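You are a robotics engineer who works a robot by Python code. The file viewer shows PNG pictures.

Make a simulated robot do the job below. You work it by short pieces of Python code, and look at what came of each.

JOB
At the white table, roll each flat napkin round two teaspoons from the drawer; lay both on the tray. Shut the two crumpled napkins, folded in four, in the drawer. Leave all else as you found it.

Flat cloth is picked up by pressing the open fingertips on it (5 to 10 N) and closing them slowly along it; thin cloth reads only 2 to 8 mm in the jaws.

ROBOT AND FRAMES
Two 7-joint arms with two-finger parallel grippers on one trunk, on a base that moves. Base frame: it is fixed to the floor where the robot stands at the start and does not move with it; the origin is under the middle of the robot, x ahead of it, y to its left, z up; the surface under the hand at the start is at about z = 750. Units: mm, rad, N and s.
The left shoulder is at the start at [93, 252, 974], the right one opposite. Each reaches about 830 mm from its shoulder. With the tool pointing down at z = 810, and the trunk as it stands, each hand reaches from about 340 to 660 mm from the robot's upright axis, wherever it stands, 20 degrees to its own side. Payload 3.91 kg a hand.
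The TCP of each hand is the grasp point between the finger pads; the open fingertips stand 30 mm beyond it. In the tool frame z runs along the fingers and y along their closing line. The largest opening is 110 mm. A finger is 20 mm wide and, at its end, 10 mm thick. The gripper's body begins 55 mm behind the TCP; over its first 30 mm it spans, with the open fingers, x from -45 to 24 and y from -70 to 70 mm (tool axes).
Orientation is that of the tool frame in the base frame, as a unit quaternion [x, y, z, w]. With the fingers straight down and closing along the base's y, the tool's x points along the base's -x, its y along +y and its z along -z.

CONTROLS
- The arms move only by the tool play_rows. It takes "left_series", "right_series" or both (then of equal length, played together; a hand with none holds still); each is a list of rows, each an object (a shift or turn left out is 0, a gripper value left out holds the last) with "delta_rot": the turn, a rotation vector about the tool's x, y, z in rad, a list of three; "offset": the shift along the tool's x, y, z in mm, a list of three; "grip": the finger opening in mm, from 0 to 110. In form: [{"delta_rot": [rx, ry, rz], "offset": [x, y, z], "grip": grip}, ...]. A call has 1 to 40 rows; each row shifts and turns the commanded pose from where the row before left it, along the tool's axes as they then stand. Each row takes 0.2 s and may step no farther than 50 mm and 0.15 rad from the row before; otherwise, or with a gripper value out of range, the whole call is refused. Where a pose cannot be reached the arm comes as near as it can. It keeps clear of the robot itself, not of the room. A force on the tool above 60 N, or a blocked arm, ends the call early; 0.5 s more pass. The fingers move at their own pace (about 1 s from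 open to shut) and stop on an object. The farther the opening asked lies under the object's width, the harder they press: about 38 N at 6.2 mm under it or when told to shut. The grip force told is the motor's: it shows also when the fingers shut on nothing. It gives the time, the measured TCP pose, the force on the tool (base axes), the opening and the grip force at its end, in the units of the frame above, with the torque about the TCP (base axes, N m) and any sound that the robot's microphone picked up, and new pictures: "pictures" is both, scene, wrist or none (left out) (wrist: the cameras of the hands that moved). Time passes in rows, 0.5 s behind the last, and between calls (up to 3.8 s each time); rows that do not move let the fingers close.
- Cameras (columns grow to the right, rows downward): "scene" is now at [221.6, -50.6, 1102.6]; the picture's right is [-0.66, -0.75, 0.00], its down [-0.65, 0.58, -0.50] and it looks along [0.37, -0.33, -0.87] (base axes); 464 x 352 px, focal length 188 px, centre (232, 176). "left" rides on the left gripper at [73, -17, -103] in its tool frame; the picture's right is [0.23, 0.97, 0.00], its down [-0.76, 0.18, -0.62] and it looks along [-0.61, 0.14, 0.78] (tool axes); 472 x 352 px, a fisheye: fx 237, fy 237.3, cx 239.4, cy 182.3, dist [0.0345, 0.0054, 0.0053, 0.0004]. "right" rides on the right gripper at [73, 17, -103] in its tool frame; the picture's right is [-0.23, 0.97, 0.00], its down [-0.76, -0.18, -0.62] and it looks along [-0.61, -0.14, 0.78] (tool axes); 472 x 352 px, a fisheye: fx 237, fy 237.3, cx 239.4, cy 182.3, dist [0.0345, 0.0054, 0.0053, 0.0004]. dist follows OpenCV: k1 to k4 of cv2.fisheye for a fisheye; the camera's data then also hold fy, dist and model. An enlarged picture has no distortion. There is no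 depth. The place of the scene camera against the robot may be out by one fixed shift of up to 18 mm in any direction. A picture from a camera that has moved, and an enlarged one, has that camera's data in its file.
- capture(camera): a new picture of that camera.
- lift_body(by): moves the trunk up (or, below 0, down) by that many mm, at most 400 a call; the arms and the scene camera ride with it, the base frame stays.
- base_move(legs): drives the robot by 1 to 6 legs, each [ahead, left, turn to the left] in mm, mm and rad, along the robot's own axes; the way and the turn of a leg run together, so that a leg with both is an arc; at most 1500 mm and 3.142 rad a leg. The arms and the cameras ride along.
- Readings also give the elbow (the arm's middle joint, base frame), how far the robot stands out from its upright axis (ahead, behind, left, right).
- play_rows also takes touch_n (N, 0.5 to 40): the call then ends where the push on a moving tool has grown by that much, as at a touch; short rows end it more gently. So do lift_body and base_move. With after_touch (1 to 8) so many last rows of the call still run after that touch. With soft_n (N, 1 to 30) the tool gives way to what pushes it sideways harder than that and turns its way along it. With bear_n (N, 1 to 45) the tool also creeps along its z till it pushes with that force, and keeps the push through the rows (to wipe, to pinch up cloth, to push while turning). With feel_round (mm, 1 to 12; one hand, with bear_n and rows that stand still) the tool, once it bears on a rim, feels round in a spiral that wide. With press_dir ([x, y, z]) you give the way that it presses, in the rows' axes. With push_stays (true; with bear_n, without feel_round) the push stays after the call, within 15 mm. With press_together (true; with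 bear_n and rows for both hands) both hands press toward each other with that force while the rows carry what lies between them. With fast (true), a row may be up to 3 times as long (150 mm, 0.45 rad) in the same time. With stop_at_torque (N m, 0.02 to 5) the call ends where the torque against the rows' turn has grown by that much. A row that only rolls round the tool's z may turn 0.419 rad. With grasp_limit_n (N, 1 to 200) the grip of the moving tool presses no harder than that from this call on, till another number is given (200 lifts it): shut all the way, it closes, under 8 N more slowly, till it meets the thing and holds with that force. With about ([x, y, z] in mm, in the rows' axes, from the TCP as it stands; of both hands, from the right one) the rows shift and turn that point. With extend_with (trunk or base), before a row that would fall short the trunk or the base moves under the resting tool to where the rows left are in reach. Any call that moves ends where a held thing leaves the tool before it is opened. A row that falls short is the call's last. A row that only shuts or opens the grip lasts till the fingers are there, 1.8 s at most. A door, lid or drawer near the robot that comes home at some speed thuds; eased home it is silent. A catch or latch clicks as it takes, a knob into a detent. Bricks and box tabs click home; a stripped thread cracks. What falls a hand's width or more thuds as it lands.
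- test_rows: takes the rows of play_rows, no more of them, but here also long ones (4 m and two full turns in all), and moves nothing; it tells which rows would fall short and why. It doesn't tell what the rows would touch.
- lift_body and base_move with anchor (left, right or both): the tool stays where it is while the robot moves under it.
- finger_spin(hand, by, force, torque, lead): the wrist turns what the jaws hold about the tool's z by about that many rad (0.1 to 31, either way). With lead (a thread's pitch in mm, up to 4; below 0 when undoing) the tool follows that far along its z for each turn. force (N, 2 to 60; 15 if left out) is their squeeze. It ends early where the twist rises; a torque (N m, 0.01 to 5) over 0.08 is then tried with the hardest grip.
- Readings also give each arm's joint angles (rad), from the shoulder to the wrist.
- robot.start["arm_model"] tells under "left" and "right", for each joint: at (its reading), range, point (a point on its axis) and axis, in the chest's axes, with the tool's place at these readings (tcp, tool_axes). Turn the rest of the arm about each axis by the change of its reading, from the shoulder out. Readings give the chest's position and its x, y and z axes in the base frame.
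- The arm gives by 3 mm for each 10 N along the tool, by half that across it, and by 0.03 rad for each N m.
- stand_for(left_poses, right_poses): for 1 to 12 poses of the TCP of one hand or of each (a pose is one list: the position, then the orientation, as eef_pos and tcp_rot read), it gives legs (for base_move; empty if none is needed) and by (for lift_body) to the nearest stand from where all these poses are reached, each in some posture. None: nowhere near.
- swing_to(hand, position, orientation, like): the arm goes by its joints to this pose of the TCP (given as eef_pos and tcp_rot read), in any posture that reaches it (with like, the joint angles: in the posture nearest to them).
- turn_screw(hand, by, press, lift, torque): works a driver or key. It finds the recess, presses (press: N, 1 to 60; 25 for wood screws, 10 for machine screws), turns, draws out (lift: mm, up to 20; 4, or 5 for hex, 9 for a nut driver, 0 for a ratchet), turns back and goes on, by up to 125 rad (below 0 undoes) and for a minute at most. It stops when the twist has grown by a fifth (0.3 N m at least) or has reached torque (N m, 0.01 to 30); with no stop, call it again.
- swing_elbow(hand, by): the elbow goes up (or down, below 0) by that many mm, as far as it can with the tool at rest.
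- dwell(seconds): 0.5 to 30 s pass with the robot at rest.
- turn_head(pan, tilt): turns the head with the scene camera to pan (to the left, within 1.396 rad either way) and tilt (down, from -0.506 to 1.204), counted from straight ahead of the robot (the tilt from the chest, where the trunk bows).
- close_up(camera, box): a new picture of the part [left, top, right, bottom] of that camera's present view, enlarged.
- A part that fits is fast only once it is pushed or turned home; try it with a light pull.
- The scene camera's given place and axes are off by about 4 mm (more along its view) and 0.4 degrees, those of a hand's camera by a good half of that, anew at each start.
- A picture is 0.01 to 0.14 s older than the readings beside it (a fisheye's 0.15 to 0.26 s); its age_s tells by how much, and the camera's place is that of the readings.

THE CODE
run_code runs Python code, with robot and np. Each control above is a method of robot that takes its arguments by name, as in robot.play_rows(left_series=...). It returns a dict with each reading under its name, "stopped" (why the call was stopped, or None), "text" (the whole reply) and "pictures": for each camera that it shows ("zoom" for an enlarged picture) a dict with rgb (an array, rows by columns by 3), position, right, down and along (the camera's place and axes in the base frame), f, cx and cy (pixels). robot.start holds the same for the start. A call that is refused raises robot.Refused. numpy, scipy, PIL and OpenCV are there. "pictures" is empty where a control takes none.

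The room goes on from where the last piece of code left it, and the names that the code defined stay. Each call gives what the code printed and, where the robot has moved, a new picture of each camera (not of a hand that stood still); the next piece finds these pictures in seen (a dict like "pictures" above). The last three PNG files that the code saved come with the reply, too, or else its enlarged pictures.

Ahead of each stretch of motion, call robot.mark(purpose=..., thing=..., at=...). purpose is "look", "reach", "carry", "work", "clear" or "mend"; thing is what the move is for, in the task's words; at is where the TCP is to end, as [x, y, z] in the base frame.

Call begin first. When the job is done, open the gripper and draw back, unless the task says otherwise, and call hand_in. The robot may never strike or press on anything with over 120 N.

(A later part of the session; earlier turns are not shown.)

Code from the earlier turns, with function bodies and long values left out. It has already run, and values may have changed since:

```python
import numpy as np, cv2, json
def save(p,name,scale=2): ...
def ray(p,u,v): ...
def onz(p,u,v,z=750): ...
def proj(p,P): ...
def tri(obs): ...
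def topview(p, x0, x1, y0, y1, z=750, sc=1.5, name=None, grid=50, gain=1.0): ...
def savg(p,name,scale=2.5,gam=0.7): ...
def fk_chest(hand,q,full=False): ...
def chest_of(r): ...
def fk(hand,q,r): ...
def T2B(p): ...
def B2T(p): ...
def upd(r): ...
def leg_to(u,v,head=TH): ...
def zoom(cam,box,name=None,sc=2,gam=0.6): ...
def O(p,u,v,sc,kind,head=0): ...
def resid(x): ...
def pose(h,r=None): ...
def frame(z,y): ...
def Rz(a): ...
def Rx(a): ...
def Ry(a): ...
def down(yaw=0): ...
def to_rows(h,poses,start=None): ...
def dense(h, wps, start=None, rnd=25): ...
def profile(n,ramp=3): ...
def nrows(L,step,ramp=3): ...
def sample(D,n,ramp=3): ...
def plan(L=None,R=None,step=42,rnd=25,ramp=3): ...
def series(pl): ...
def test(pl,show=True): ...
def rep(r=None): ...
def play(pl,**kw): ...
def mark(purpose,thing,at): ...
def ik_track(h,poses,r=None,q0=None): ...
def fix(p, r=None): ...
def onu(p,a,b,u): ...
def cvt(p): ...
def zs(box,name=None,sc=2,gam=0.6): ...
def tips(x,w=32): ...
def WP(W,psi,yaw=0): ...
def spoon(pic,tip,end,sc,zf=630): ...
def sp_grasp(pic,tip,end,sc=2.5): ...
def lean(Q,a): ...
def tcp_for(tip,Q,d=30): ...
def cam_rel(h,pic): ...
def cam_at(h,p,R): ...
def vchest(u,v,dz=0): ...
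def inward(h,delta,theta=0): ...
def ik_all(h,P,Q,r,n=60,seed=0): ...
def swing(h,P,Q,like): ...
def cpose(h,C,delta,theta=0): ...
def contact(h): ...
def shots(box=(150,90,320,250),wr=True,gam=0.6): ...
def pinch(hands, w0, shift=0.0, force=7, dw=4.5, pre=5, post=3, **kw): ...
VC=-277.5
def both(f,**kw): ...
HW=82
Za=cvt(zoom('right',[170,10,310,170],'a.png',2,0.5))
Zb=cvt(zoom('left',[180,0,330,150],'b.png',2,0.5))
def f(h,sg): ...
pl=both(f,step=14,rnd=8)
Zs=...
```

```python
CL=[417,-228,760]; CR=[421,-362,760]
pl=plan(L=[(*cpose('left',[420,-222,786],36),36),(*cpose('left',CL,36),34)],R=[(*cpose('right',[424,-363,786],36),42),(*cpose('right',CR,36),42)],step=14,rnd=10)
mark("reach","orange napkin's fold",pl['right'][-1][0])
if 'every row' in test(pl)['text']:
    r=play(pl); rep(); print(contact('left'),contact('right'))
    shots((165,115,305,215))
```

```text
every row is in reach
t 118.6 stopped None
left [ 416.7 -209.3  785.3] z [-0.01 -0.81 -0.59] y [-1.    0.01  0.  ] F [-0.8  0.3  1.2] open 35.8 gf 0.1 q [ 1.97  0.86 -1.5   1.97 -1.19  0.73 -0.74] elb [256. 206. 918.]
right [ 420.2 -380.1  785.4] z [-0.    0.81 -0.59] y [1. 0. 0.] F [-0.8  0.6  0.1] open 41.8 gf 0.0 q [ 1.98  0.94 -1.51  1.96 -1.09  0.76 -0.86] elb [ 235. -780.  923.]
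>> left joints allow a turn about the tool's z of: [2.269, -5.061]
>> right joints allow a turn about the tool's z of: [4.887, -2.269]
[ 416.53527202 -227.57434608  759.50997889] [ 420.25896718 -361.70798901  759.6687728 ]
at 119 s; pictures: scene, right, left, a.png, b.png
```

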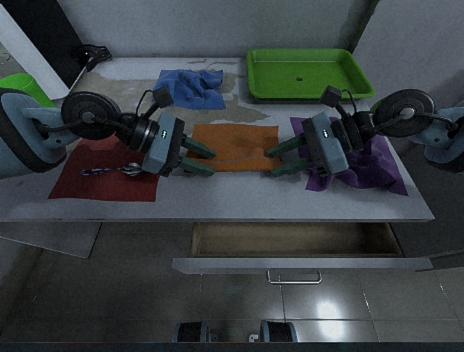

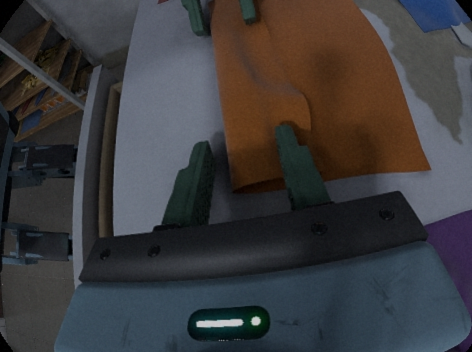

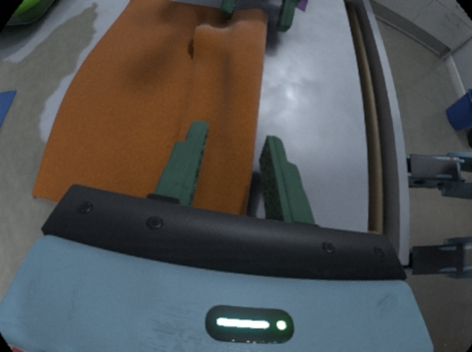

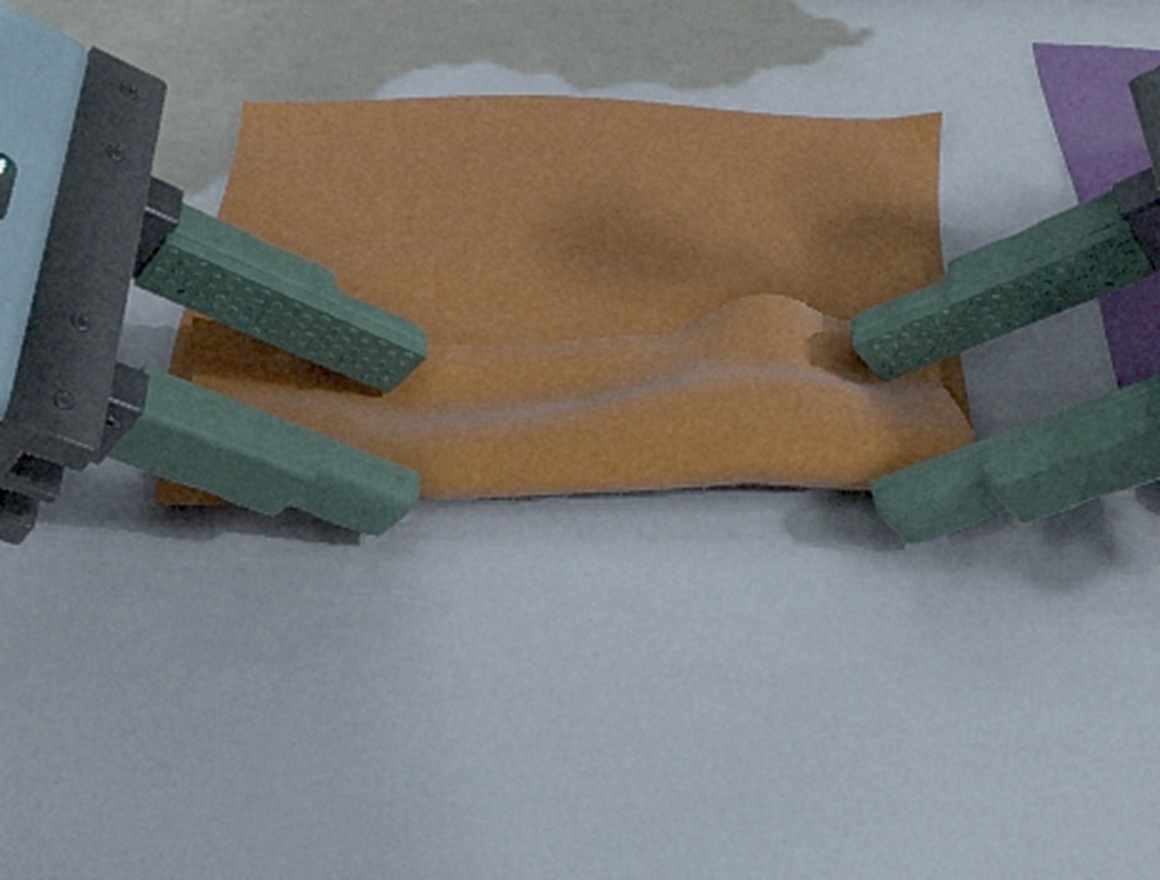

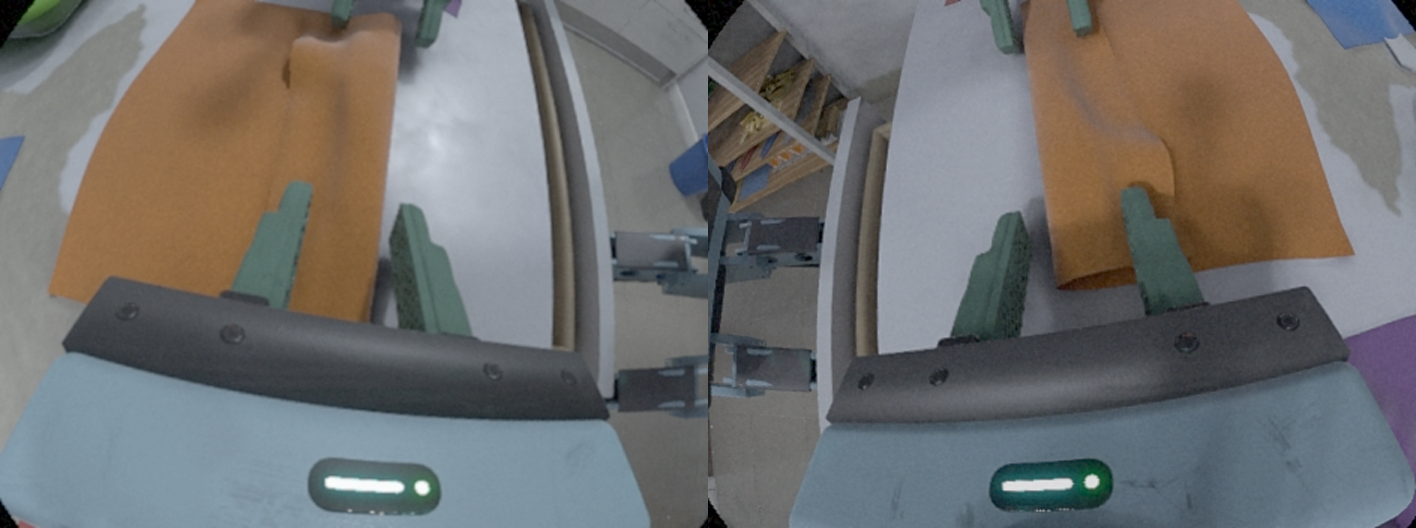

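```python
def pinch(hands,w0,shift=0.0,force=7,dw=4.5,pre=5,post=3,**kw):
    se={}; W=w0 if isinstance(w0,dict) else {h:w0 for h in hands}
    n=int(np.ceil(min(W.values())/dw))
    for h in hands:
        p,R=pose(h); sv=shift[h] if isinstance(shift,dict) else np.array([shift,0,0.])
        rows=[{'grip':float(W[h])} for _ in range(pre)]
        for i in range(1,n+1): rows.append({'grip':float(W[h]*(1-i/n)),'offset':[float(a) for a in R.T@np.array(sv,float)/n]})
        rows+=[{'grip':0.0} for _ in range(post)]
        se[h+'_series']=rows; pd=R.T@np.array([0,0,-1.])
    return upd(robot.play_rows(**se,bear_n=force,press_dir=[float(a) for a in pd],**kw))
mark("work","orange napkin's fold with the teaspoons",pose('right')[0]+[2,0,-6])
r=pinch(['left','right'],{'left':36,'right':42},shift=2,force=6,pre=6); rep(); print(contact('left'),contact('right'))
shots((165,115,305,215))
```

```text
t 137.3 stopped None
left [ 417.8 -209.6  780.3] z [-0.   -0.81 -0.59] y [-1.    0.01 -0.01] F [-1.9  0.2  5.7] open 10.2 gf 33.6 q [ 1.95  0.85 -1.5   1.96 -1.19  0.72 -0.75] elb [255. 205. 913.]
right [ 421.9 -379.8  779.7] z [-0.    0.81 -0.58] y [1. 0. 0.] F [-0.6  0.7  5.7] open 2.4 gf 37.7 q [ 1.96  0.93 -1.5   1.94 -1.09  0.75 -0.88] elb [ 236. -779.  918.]
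>> left joints allow a turn about the tool's z of: [2.269, -5.061]
>> right joints allow a turn about the tool's z of: [4.887, -2.269]
[ 417.78420786 -228.03988534  754.61550325] [ 421.92427668 -361.26647621  754.0721475 ]
at 137 s; pictures: scene, right, left, a.png, b.png
```

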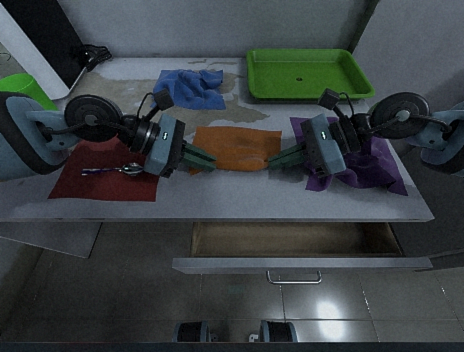

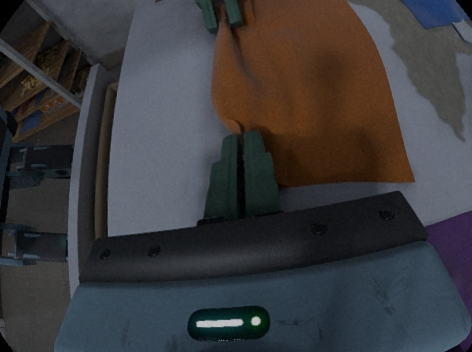

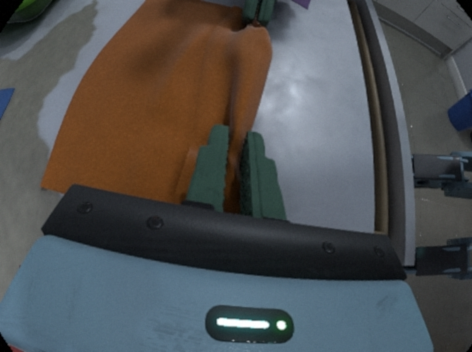

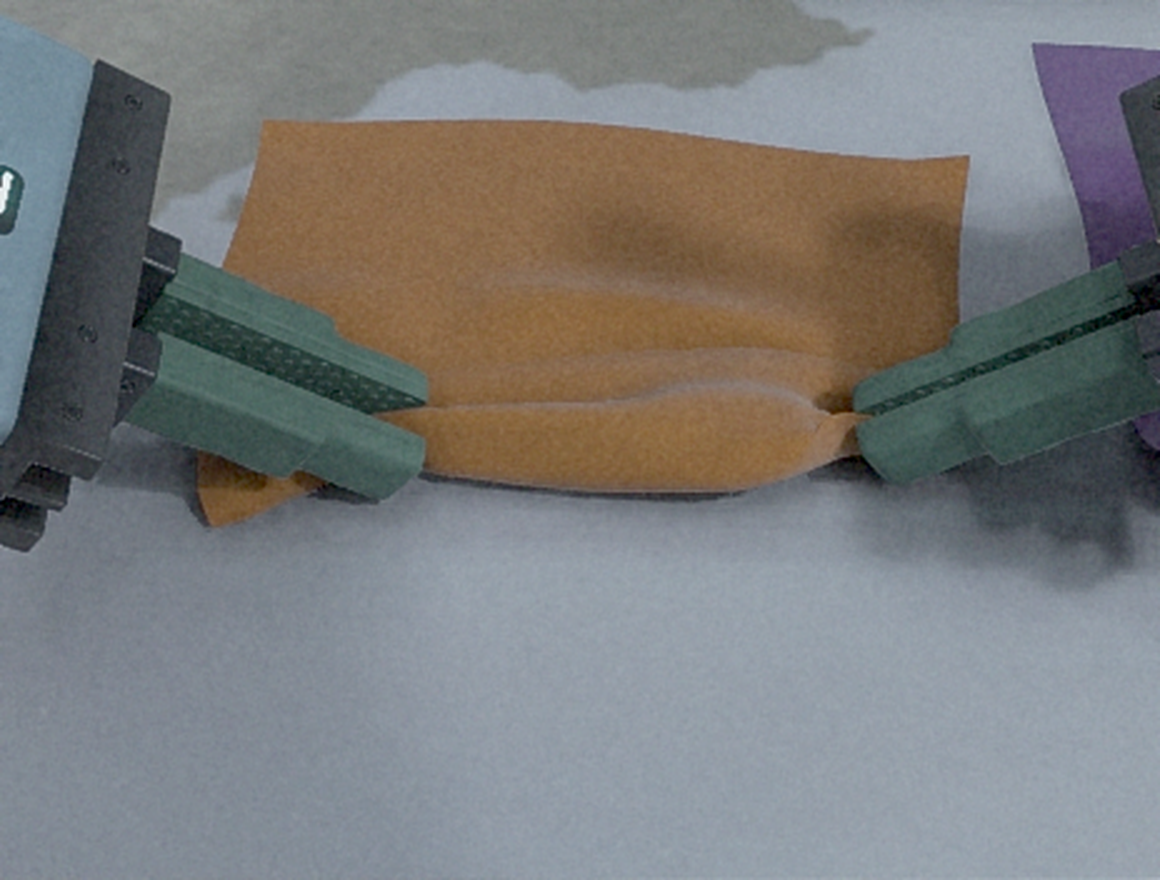

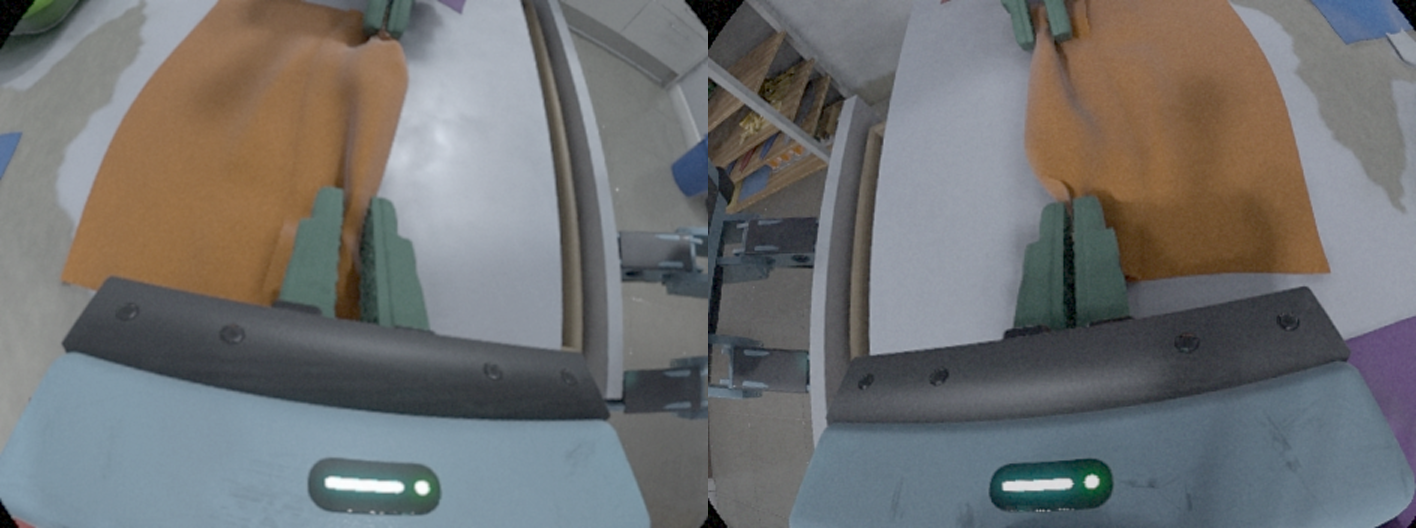

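```python
cl,cr=contact('left'),contact('right')
def gp(h,G,delta,theta=0,loc=(-5,0,25.)):
    Q=inward(h,delta,theta); return (np.array(G,float)-Q@np.array(loc),Q)
def gpt(h,loc=(-5,0,25.)):
    p,R=pose(h); return p+R@np.array(loc)
GL,GR=gpt('left'),gpt('right'); print(GL,GR)
def f(h,sg):
    G=GL if h=='left' else GR
    return [(*gp(h,G+[2,0,12],34,0),0),(*gp(h,G+[6,0,35],20,8),0),(*gp(h,G+[12,0,62],8,30),0)]
pl=both(f,step=22,rnd=15)
mark("work","rolling the orange napkin",pl['right'][-1][0])
if 'every row' in test(pl)['text']:
    r=play(pl); rep(); print(gpt('left'),gpt('right'))
    shots((150,95,320,225))
```

```text
[ 417.75302709 -226.91879859  761.59706412] [ 421.91977558 -362.408894    761.05031784]
every row is in reach
t 140.4 stopped None
left [ 434.3 -202.5  828.1] z [-0.07 -0.99 -0.12] y [-0.87 -0.    0.5 ] F [-0.6  1.2  0.7] open 3.6 gf 8.1 q [ 1.66  0.85 -1.2   1.81 -0.57  0.77 -0.88] elb [232. 206. 856.]
right [ 438.4 -386.4  827.4] z [-0.07  0.99 -0.13] y [ 0.87 -0.01 -0.5 ] F [-1.   0.9 -0.2] open 2.2 gf 38.1 q [ 1.71  0.92 -1.26  1.78 -0.45  0.82 -0.98] elb [ 220. -777.  873.]
>> left joints allow a turn about the tool's z of: [2.443, -4.887]
>> right joints allow a turn about the tool's z of: [4.887, -2.443]
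[ 430.0412546  -226.5206709   820.69840662] [ 434.30822471 -362.38113     819.92014234]
at 141 s; pictures: scene, right, left, a.png, b.png
```

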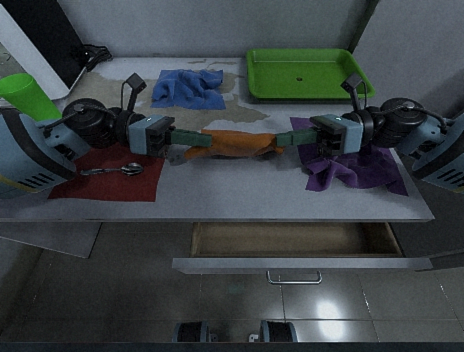

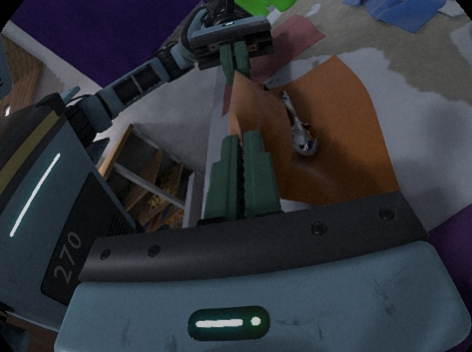

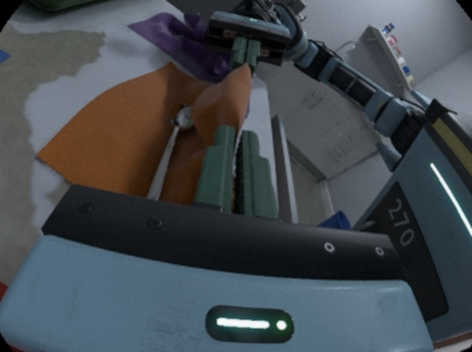

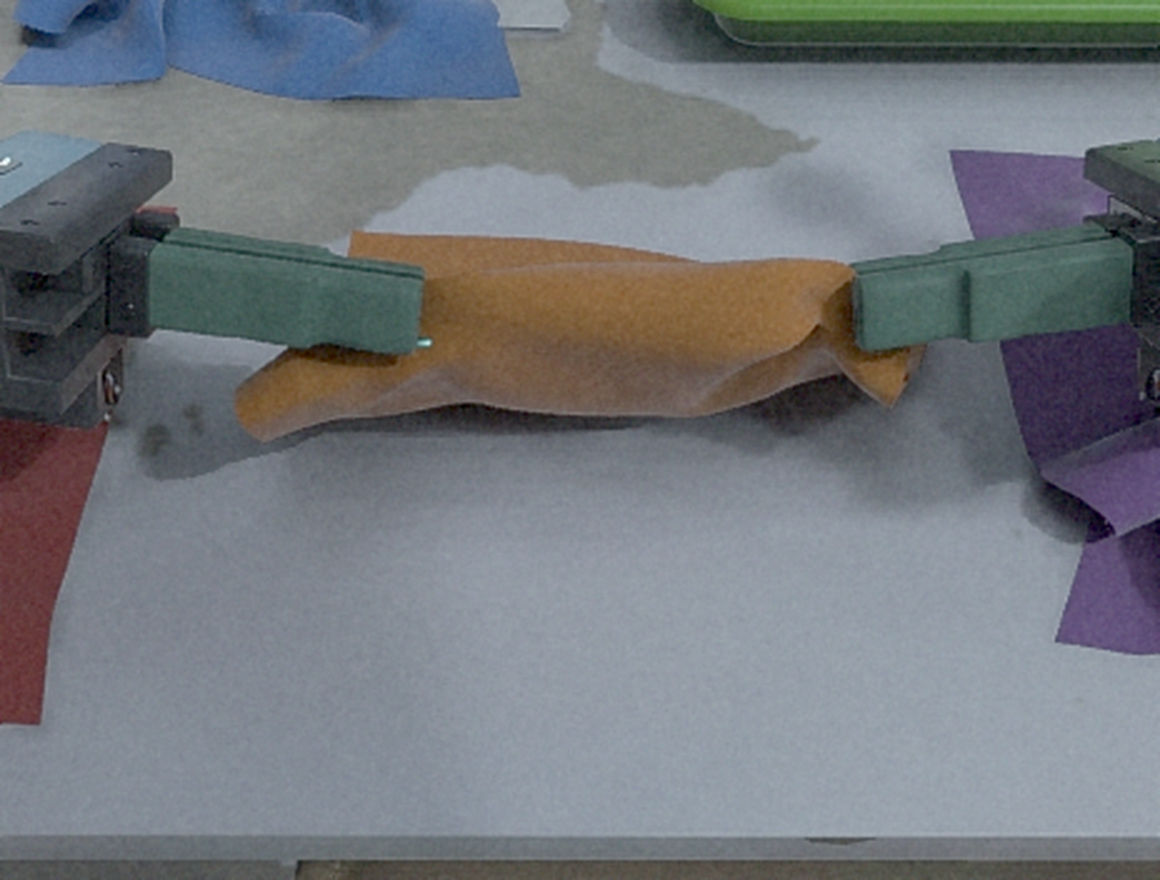

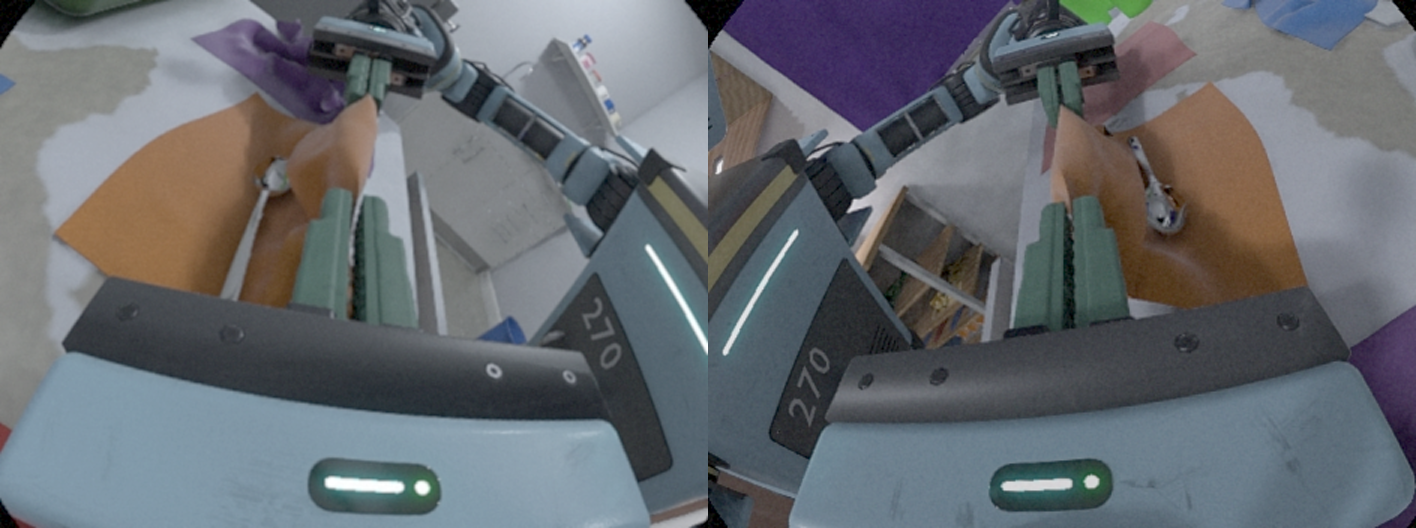

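```python
Za=cvt(zoom('right',[220,60,350,190],'a.png',2,0.5))
Zb=cvt(zoom('left',[120,70,260,210],'b.png',2,0.5))
Zs=zs([175,120,255,180],'c.png',2)
```

```text
at 141 s; pictures: a.png, b.png, c.png
```

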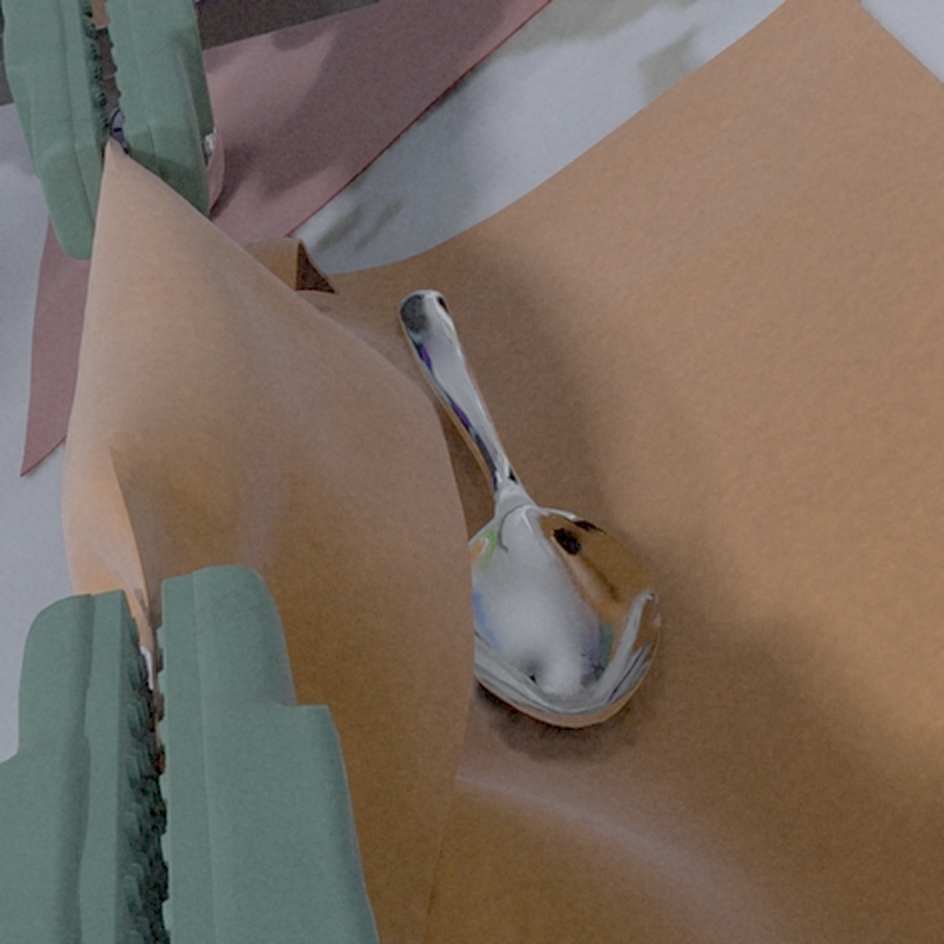

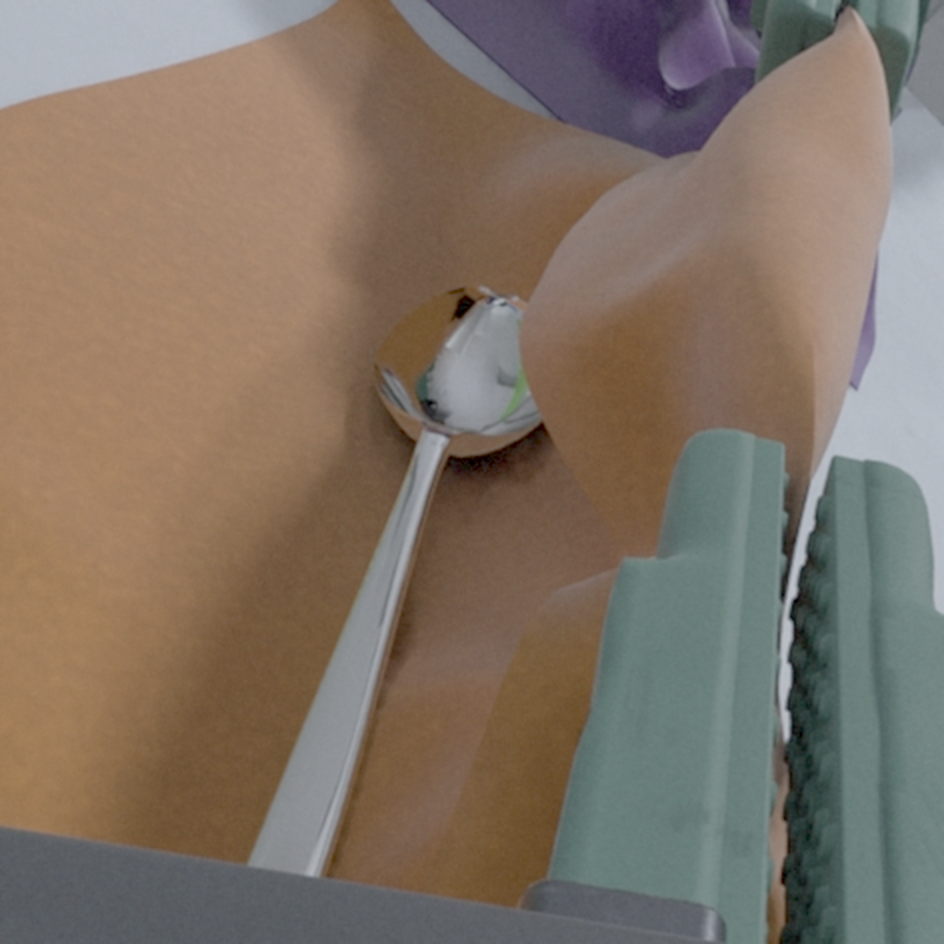

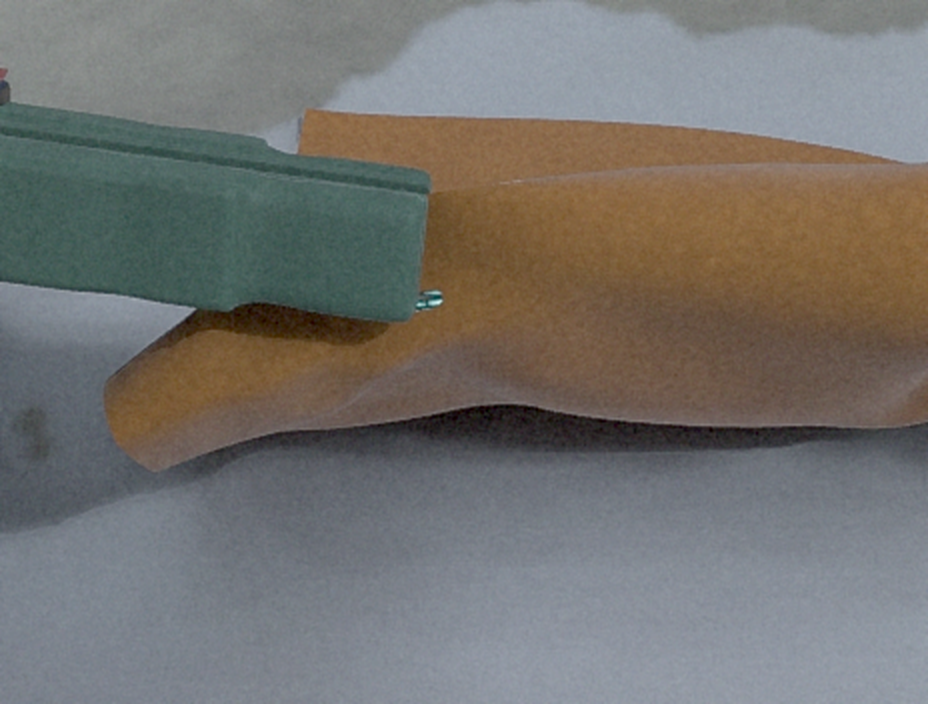

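```python
print('B neck',tri([(Za,510/2,490/2),(Zb,435/2,435/2)]))
print('B end',onz(Za,420/2,292/2,756))
GL,GR=gpt('left'),gpt('right')
def f(h,sg):
    G=GL if h=='left' else GR
    return [(*gp(h,[G[0]-14,G[1],795],22,10),0),(*gp(h,[G[0]-30,G[1],772],36,-10),0),(*gp(h,[G[0]-34,G[1],766],36,-18),0)]
pl=both(f,step=20,rnd=15)
mark("mend","orange napkin, laid down again",pl['right'][-1][0])
if 'every row' in test(pl)['text']:
    r=play(pl); rep(); print(gpt('left'),gpt('right'))
    shots((160,115,310,225))
```

```text
B neck (array([ 461.12587931, -287.40253397,  766.92713475]), [np.float64(1.3786867448177043), np.float64(1.3786867448177293)])
B end [ 457.77085443 -197.59786708  756.        ]
every row is in reach
t 145.0 stopped None
left [ 390.6 -209.2  785.2] z [ 0.18 -0.81 -0.56] y [-0.95 -0.01 -0.31] F [-0.9  0.   3.4] open 3.6 gf 8.1 q [ 1.99  0.95 -1.58  2.19 -1.65  0.51 -0.55] elb [235. 227. 924.]
right [ 393.8 -379.7  783.1] z [ 0.18  0.81 -0.56] y [0.95 0.   0.3 ] F [-0.8  0.5  0. ] open 2.2 gf 38.7 q [ 1.97  1.03 -1.56  2.18 -1.45  0.53 -0.79] elb [ 209. -801.  926.]
>> left joints allow a turn about the tool's z of: [2.443, -3.491]
>> right joints allow a turn about the tool's z of: [5.76, -2.094]
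[ 396.39150507 -226.60086595  767.45342884] [ 399.4057382  -362.34565549  765.31325796]
at 146 s; pictures: scene, right, left, a.png, b.png
```

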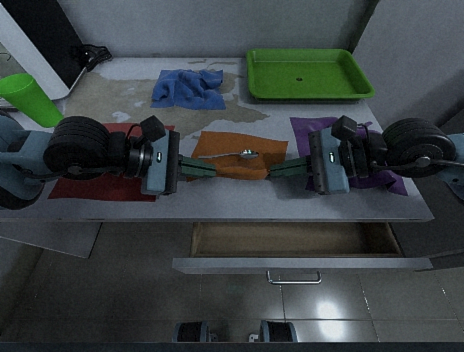

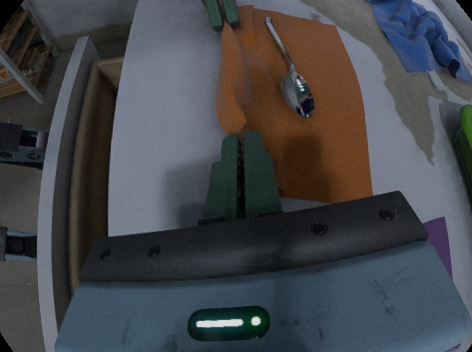

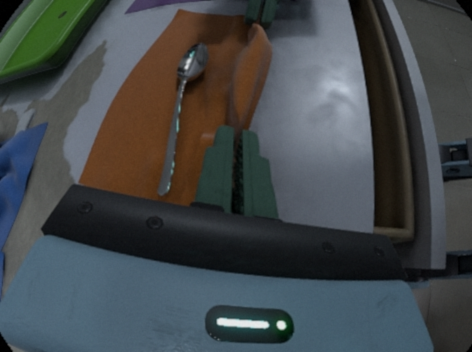

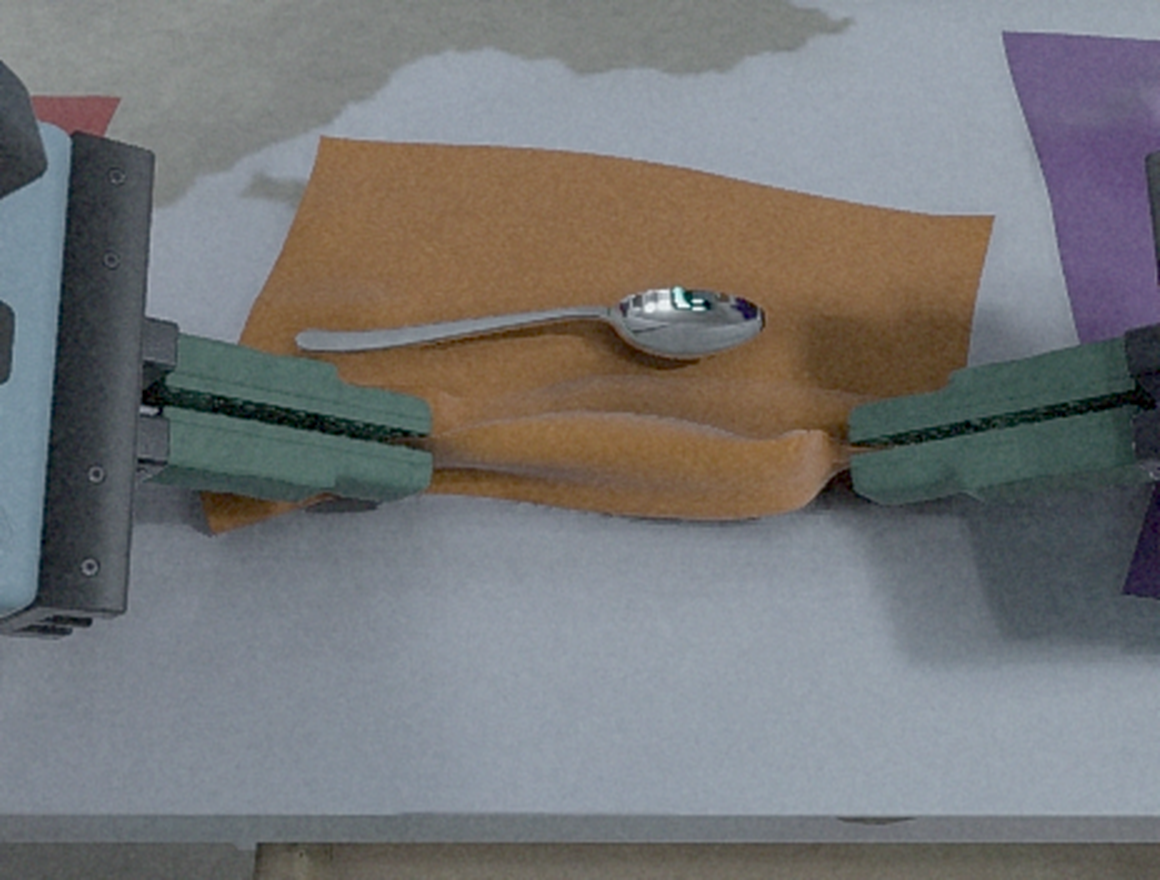

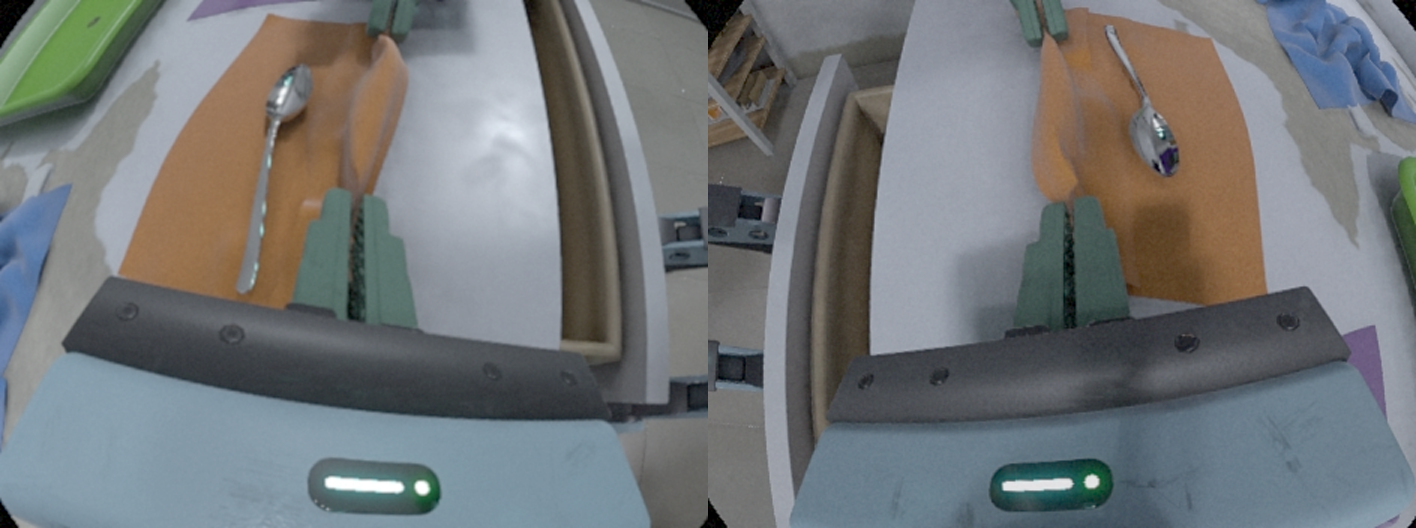

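```python
GL,GR=gpt('left'),gpt('right')
def f(h,sg):
    G=GL if h=='left' else GR
    return [(*gp(h,G+[0,sg*4,12],36,-12),34),(*gp(h,G+[10,sg*22,36],36,0),34)]
pl=both(f,step=18,rnd=10)
for h in pl: pl[h]=[(*pose(h),20),(*pose(h),34)]+pl[h]
mark("mend","orange napkin, let go",pl['right'][-1][0])
if 'every row' in test(pl)['text']:
    r=play(pl); rep()
    shots((160,115,310,225))
    Zs=zs([165,120,305,210]); topview(Zs,340,560,-430,-140,z=756,sc=4,gain=1.7,name='c.png',grid=25)
```

```text
every row is in reach
t 148.8 stopped None
left [ 406.  -187.8  821.1] z [ 0.   -0.81 -0.59] y [-1.    0.   -0.01] F [-0.9  0.5  1.2] open 33.6 gf 0.0 q [ 2.04  0.94 -1.49  2.04 -1.13  0.76 -0.72] elb [239. 225. 939.]
right [ 410.2 -401.7  820.2] z [ 0.    0.81 -0.59] y [1.   0.   0.01] F [-0.8  0.5 -0.1] open 34.2 gf 0.2 q [ 2.01  1.02 -1.45  2.02 -1.05  0.82 -0.85] elb [ 217. -796.  937.]
>> left joints allow a turn about the tool's z of: [2.269, -4.887]
>> right joints allow a turn about the tool's z of: [4.712, -2.269]
at 149 s; pictures: scene, right, left, a.png, b.png, c.png
```

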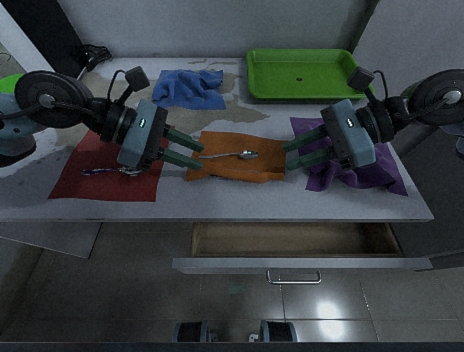

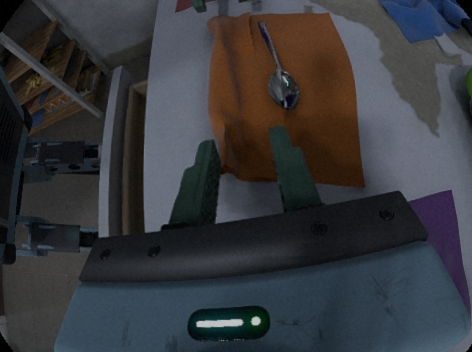

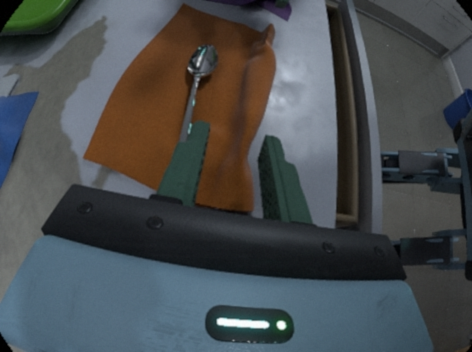

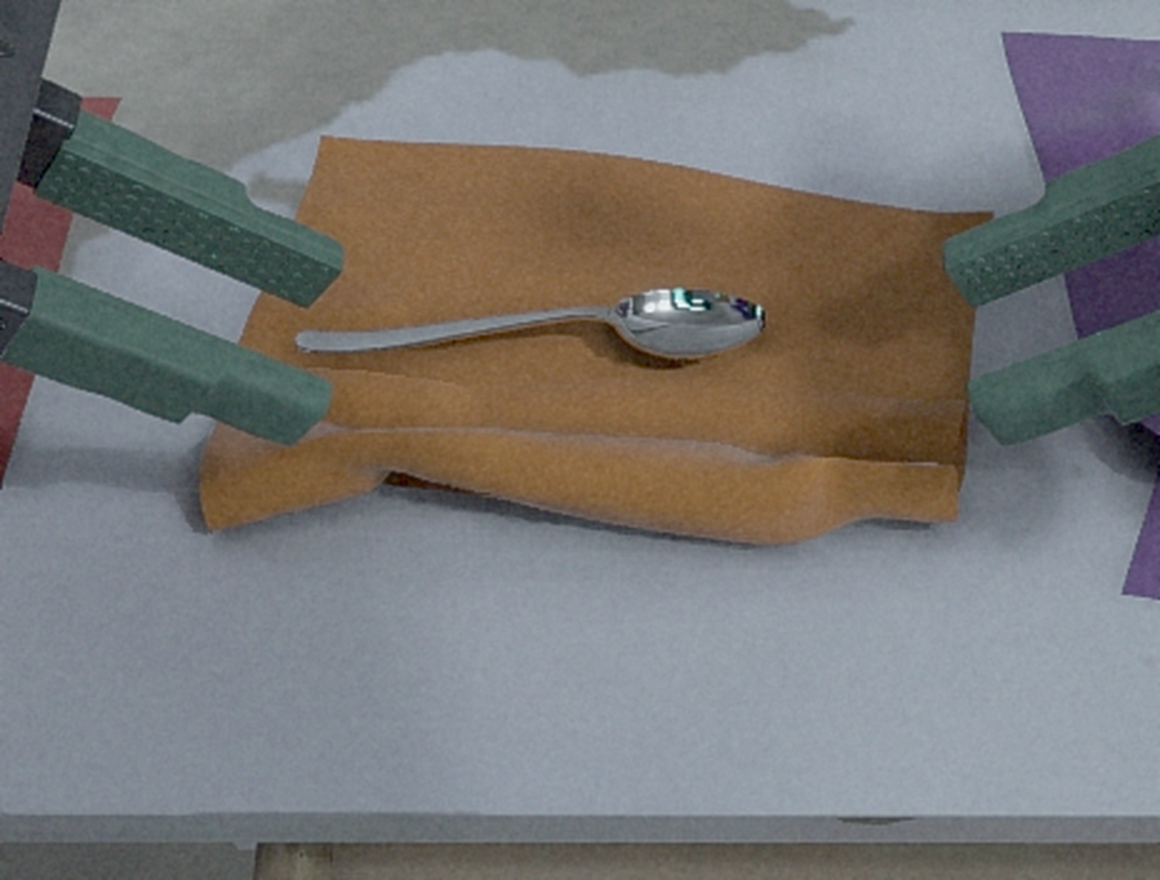

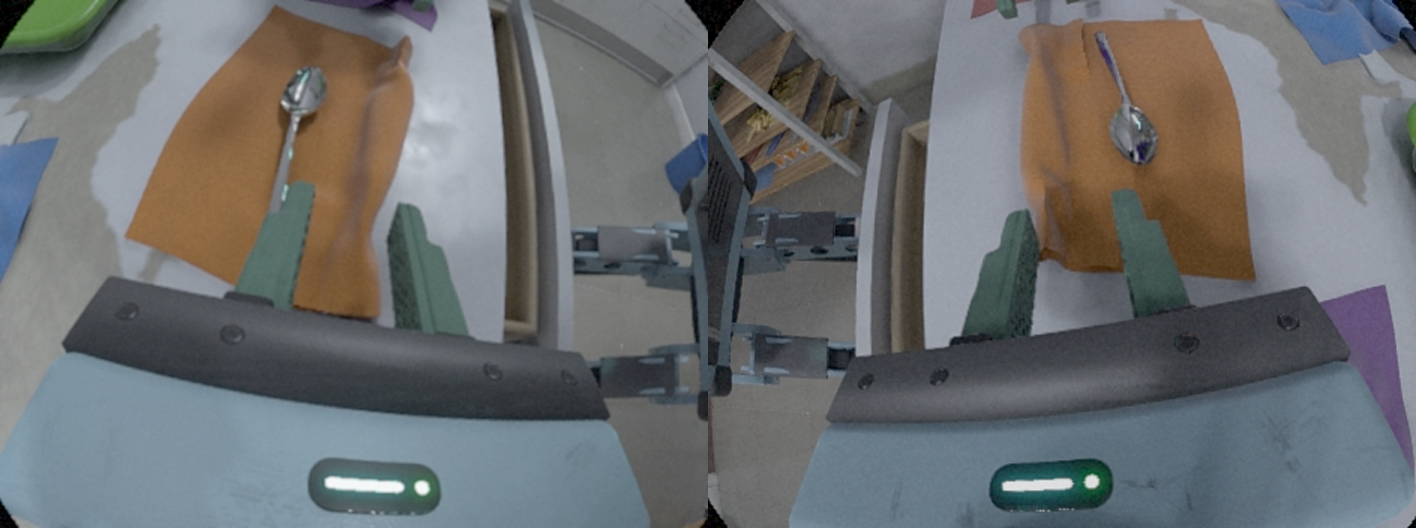

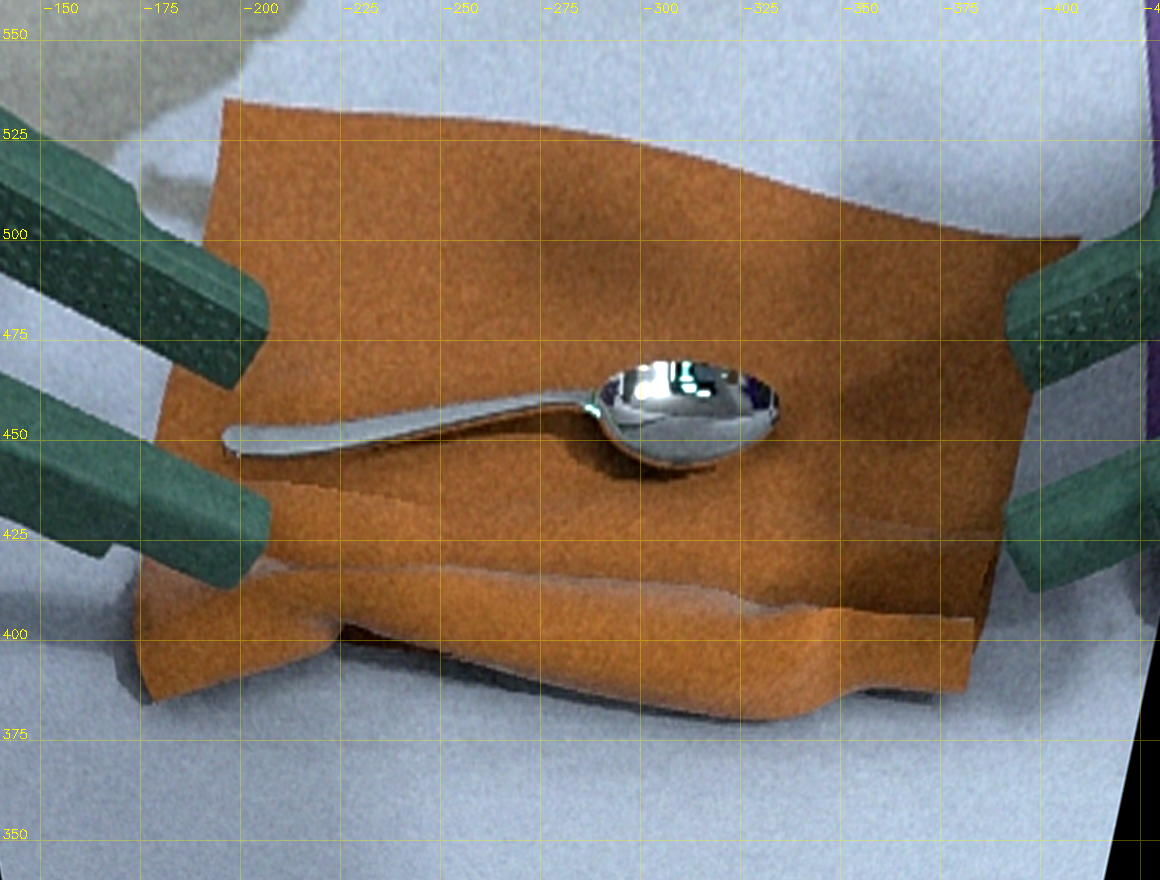

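```python
zs([182,155,242,200],'a.png',2.5,0.5)
zoom('right',[195,5,295,105],'b.png',2,0.5)
zoom('left',[195,110,305,220],'c.png',2,0.5)
```

```text
at 149 s; pictures: a.png, b.png, c.png
```

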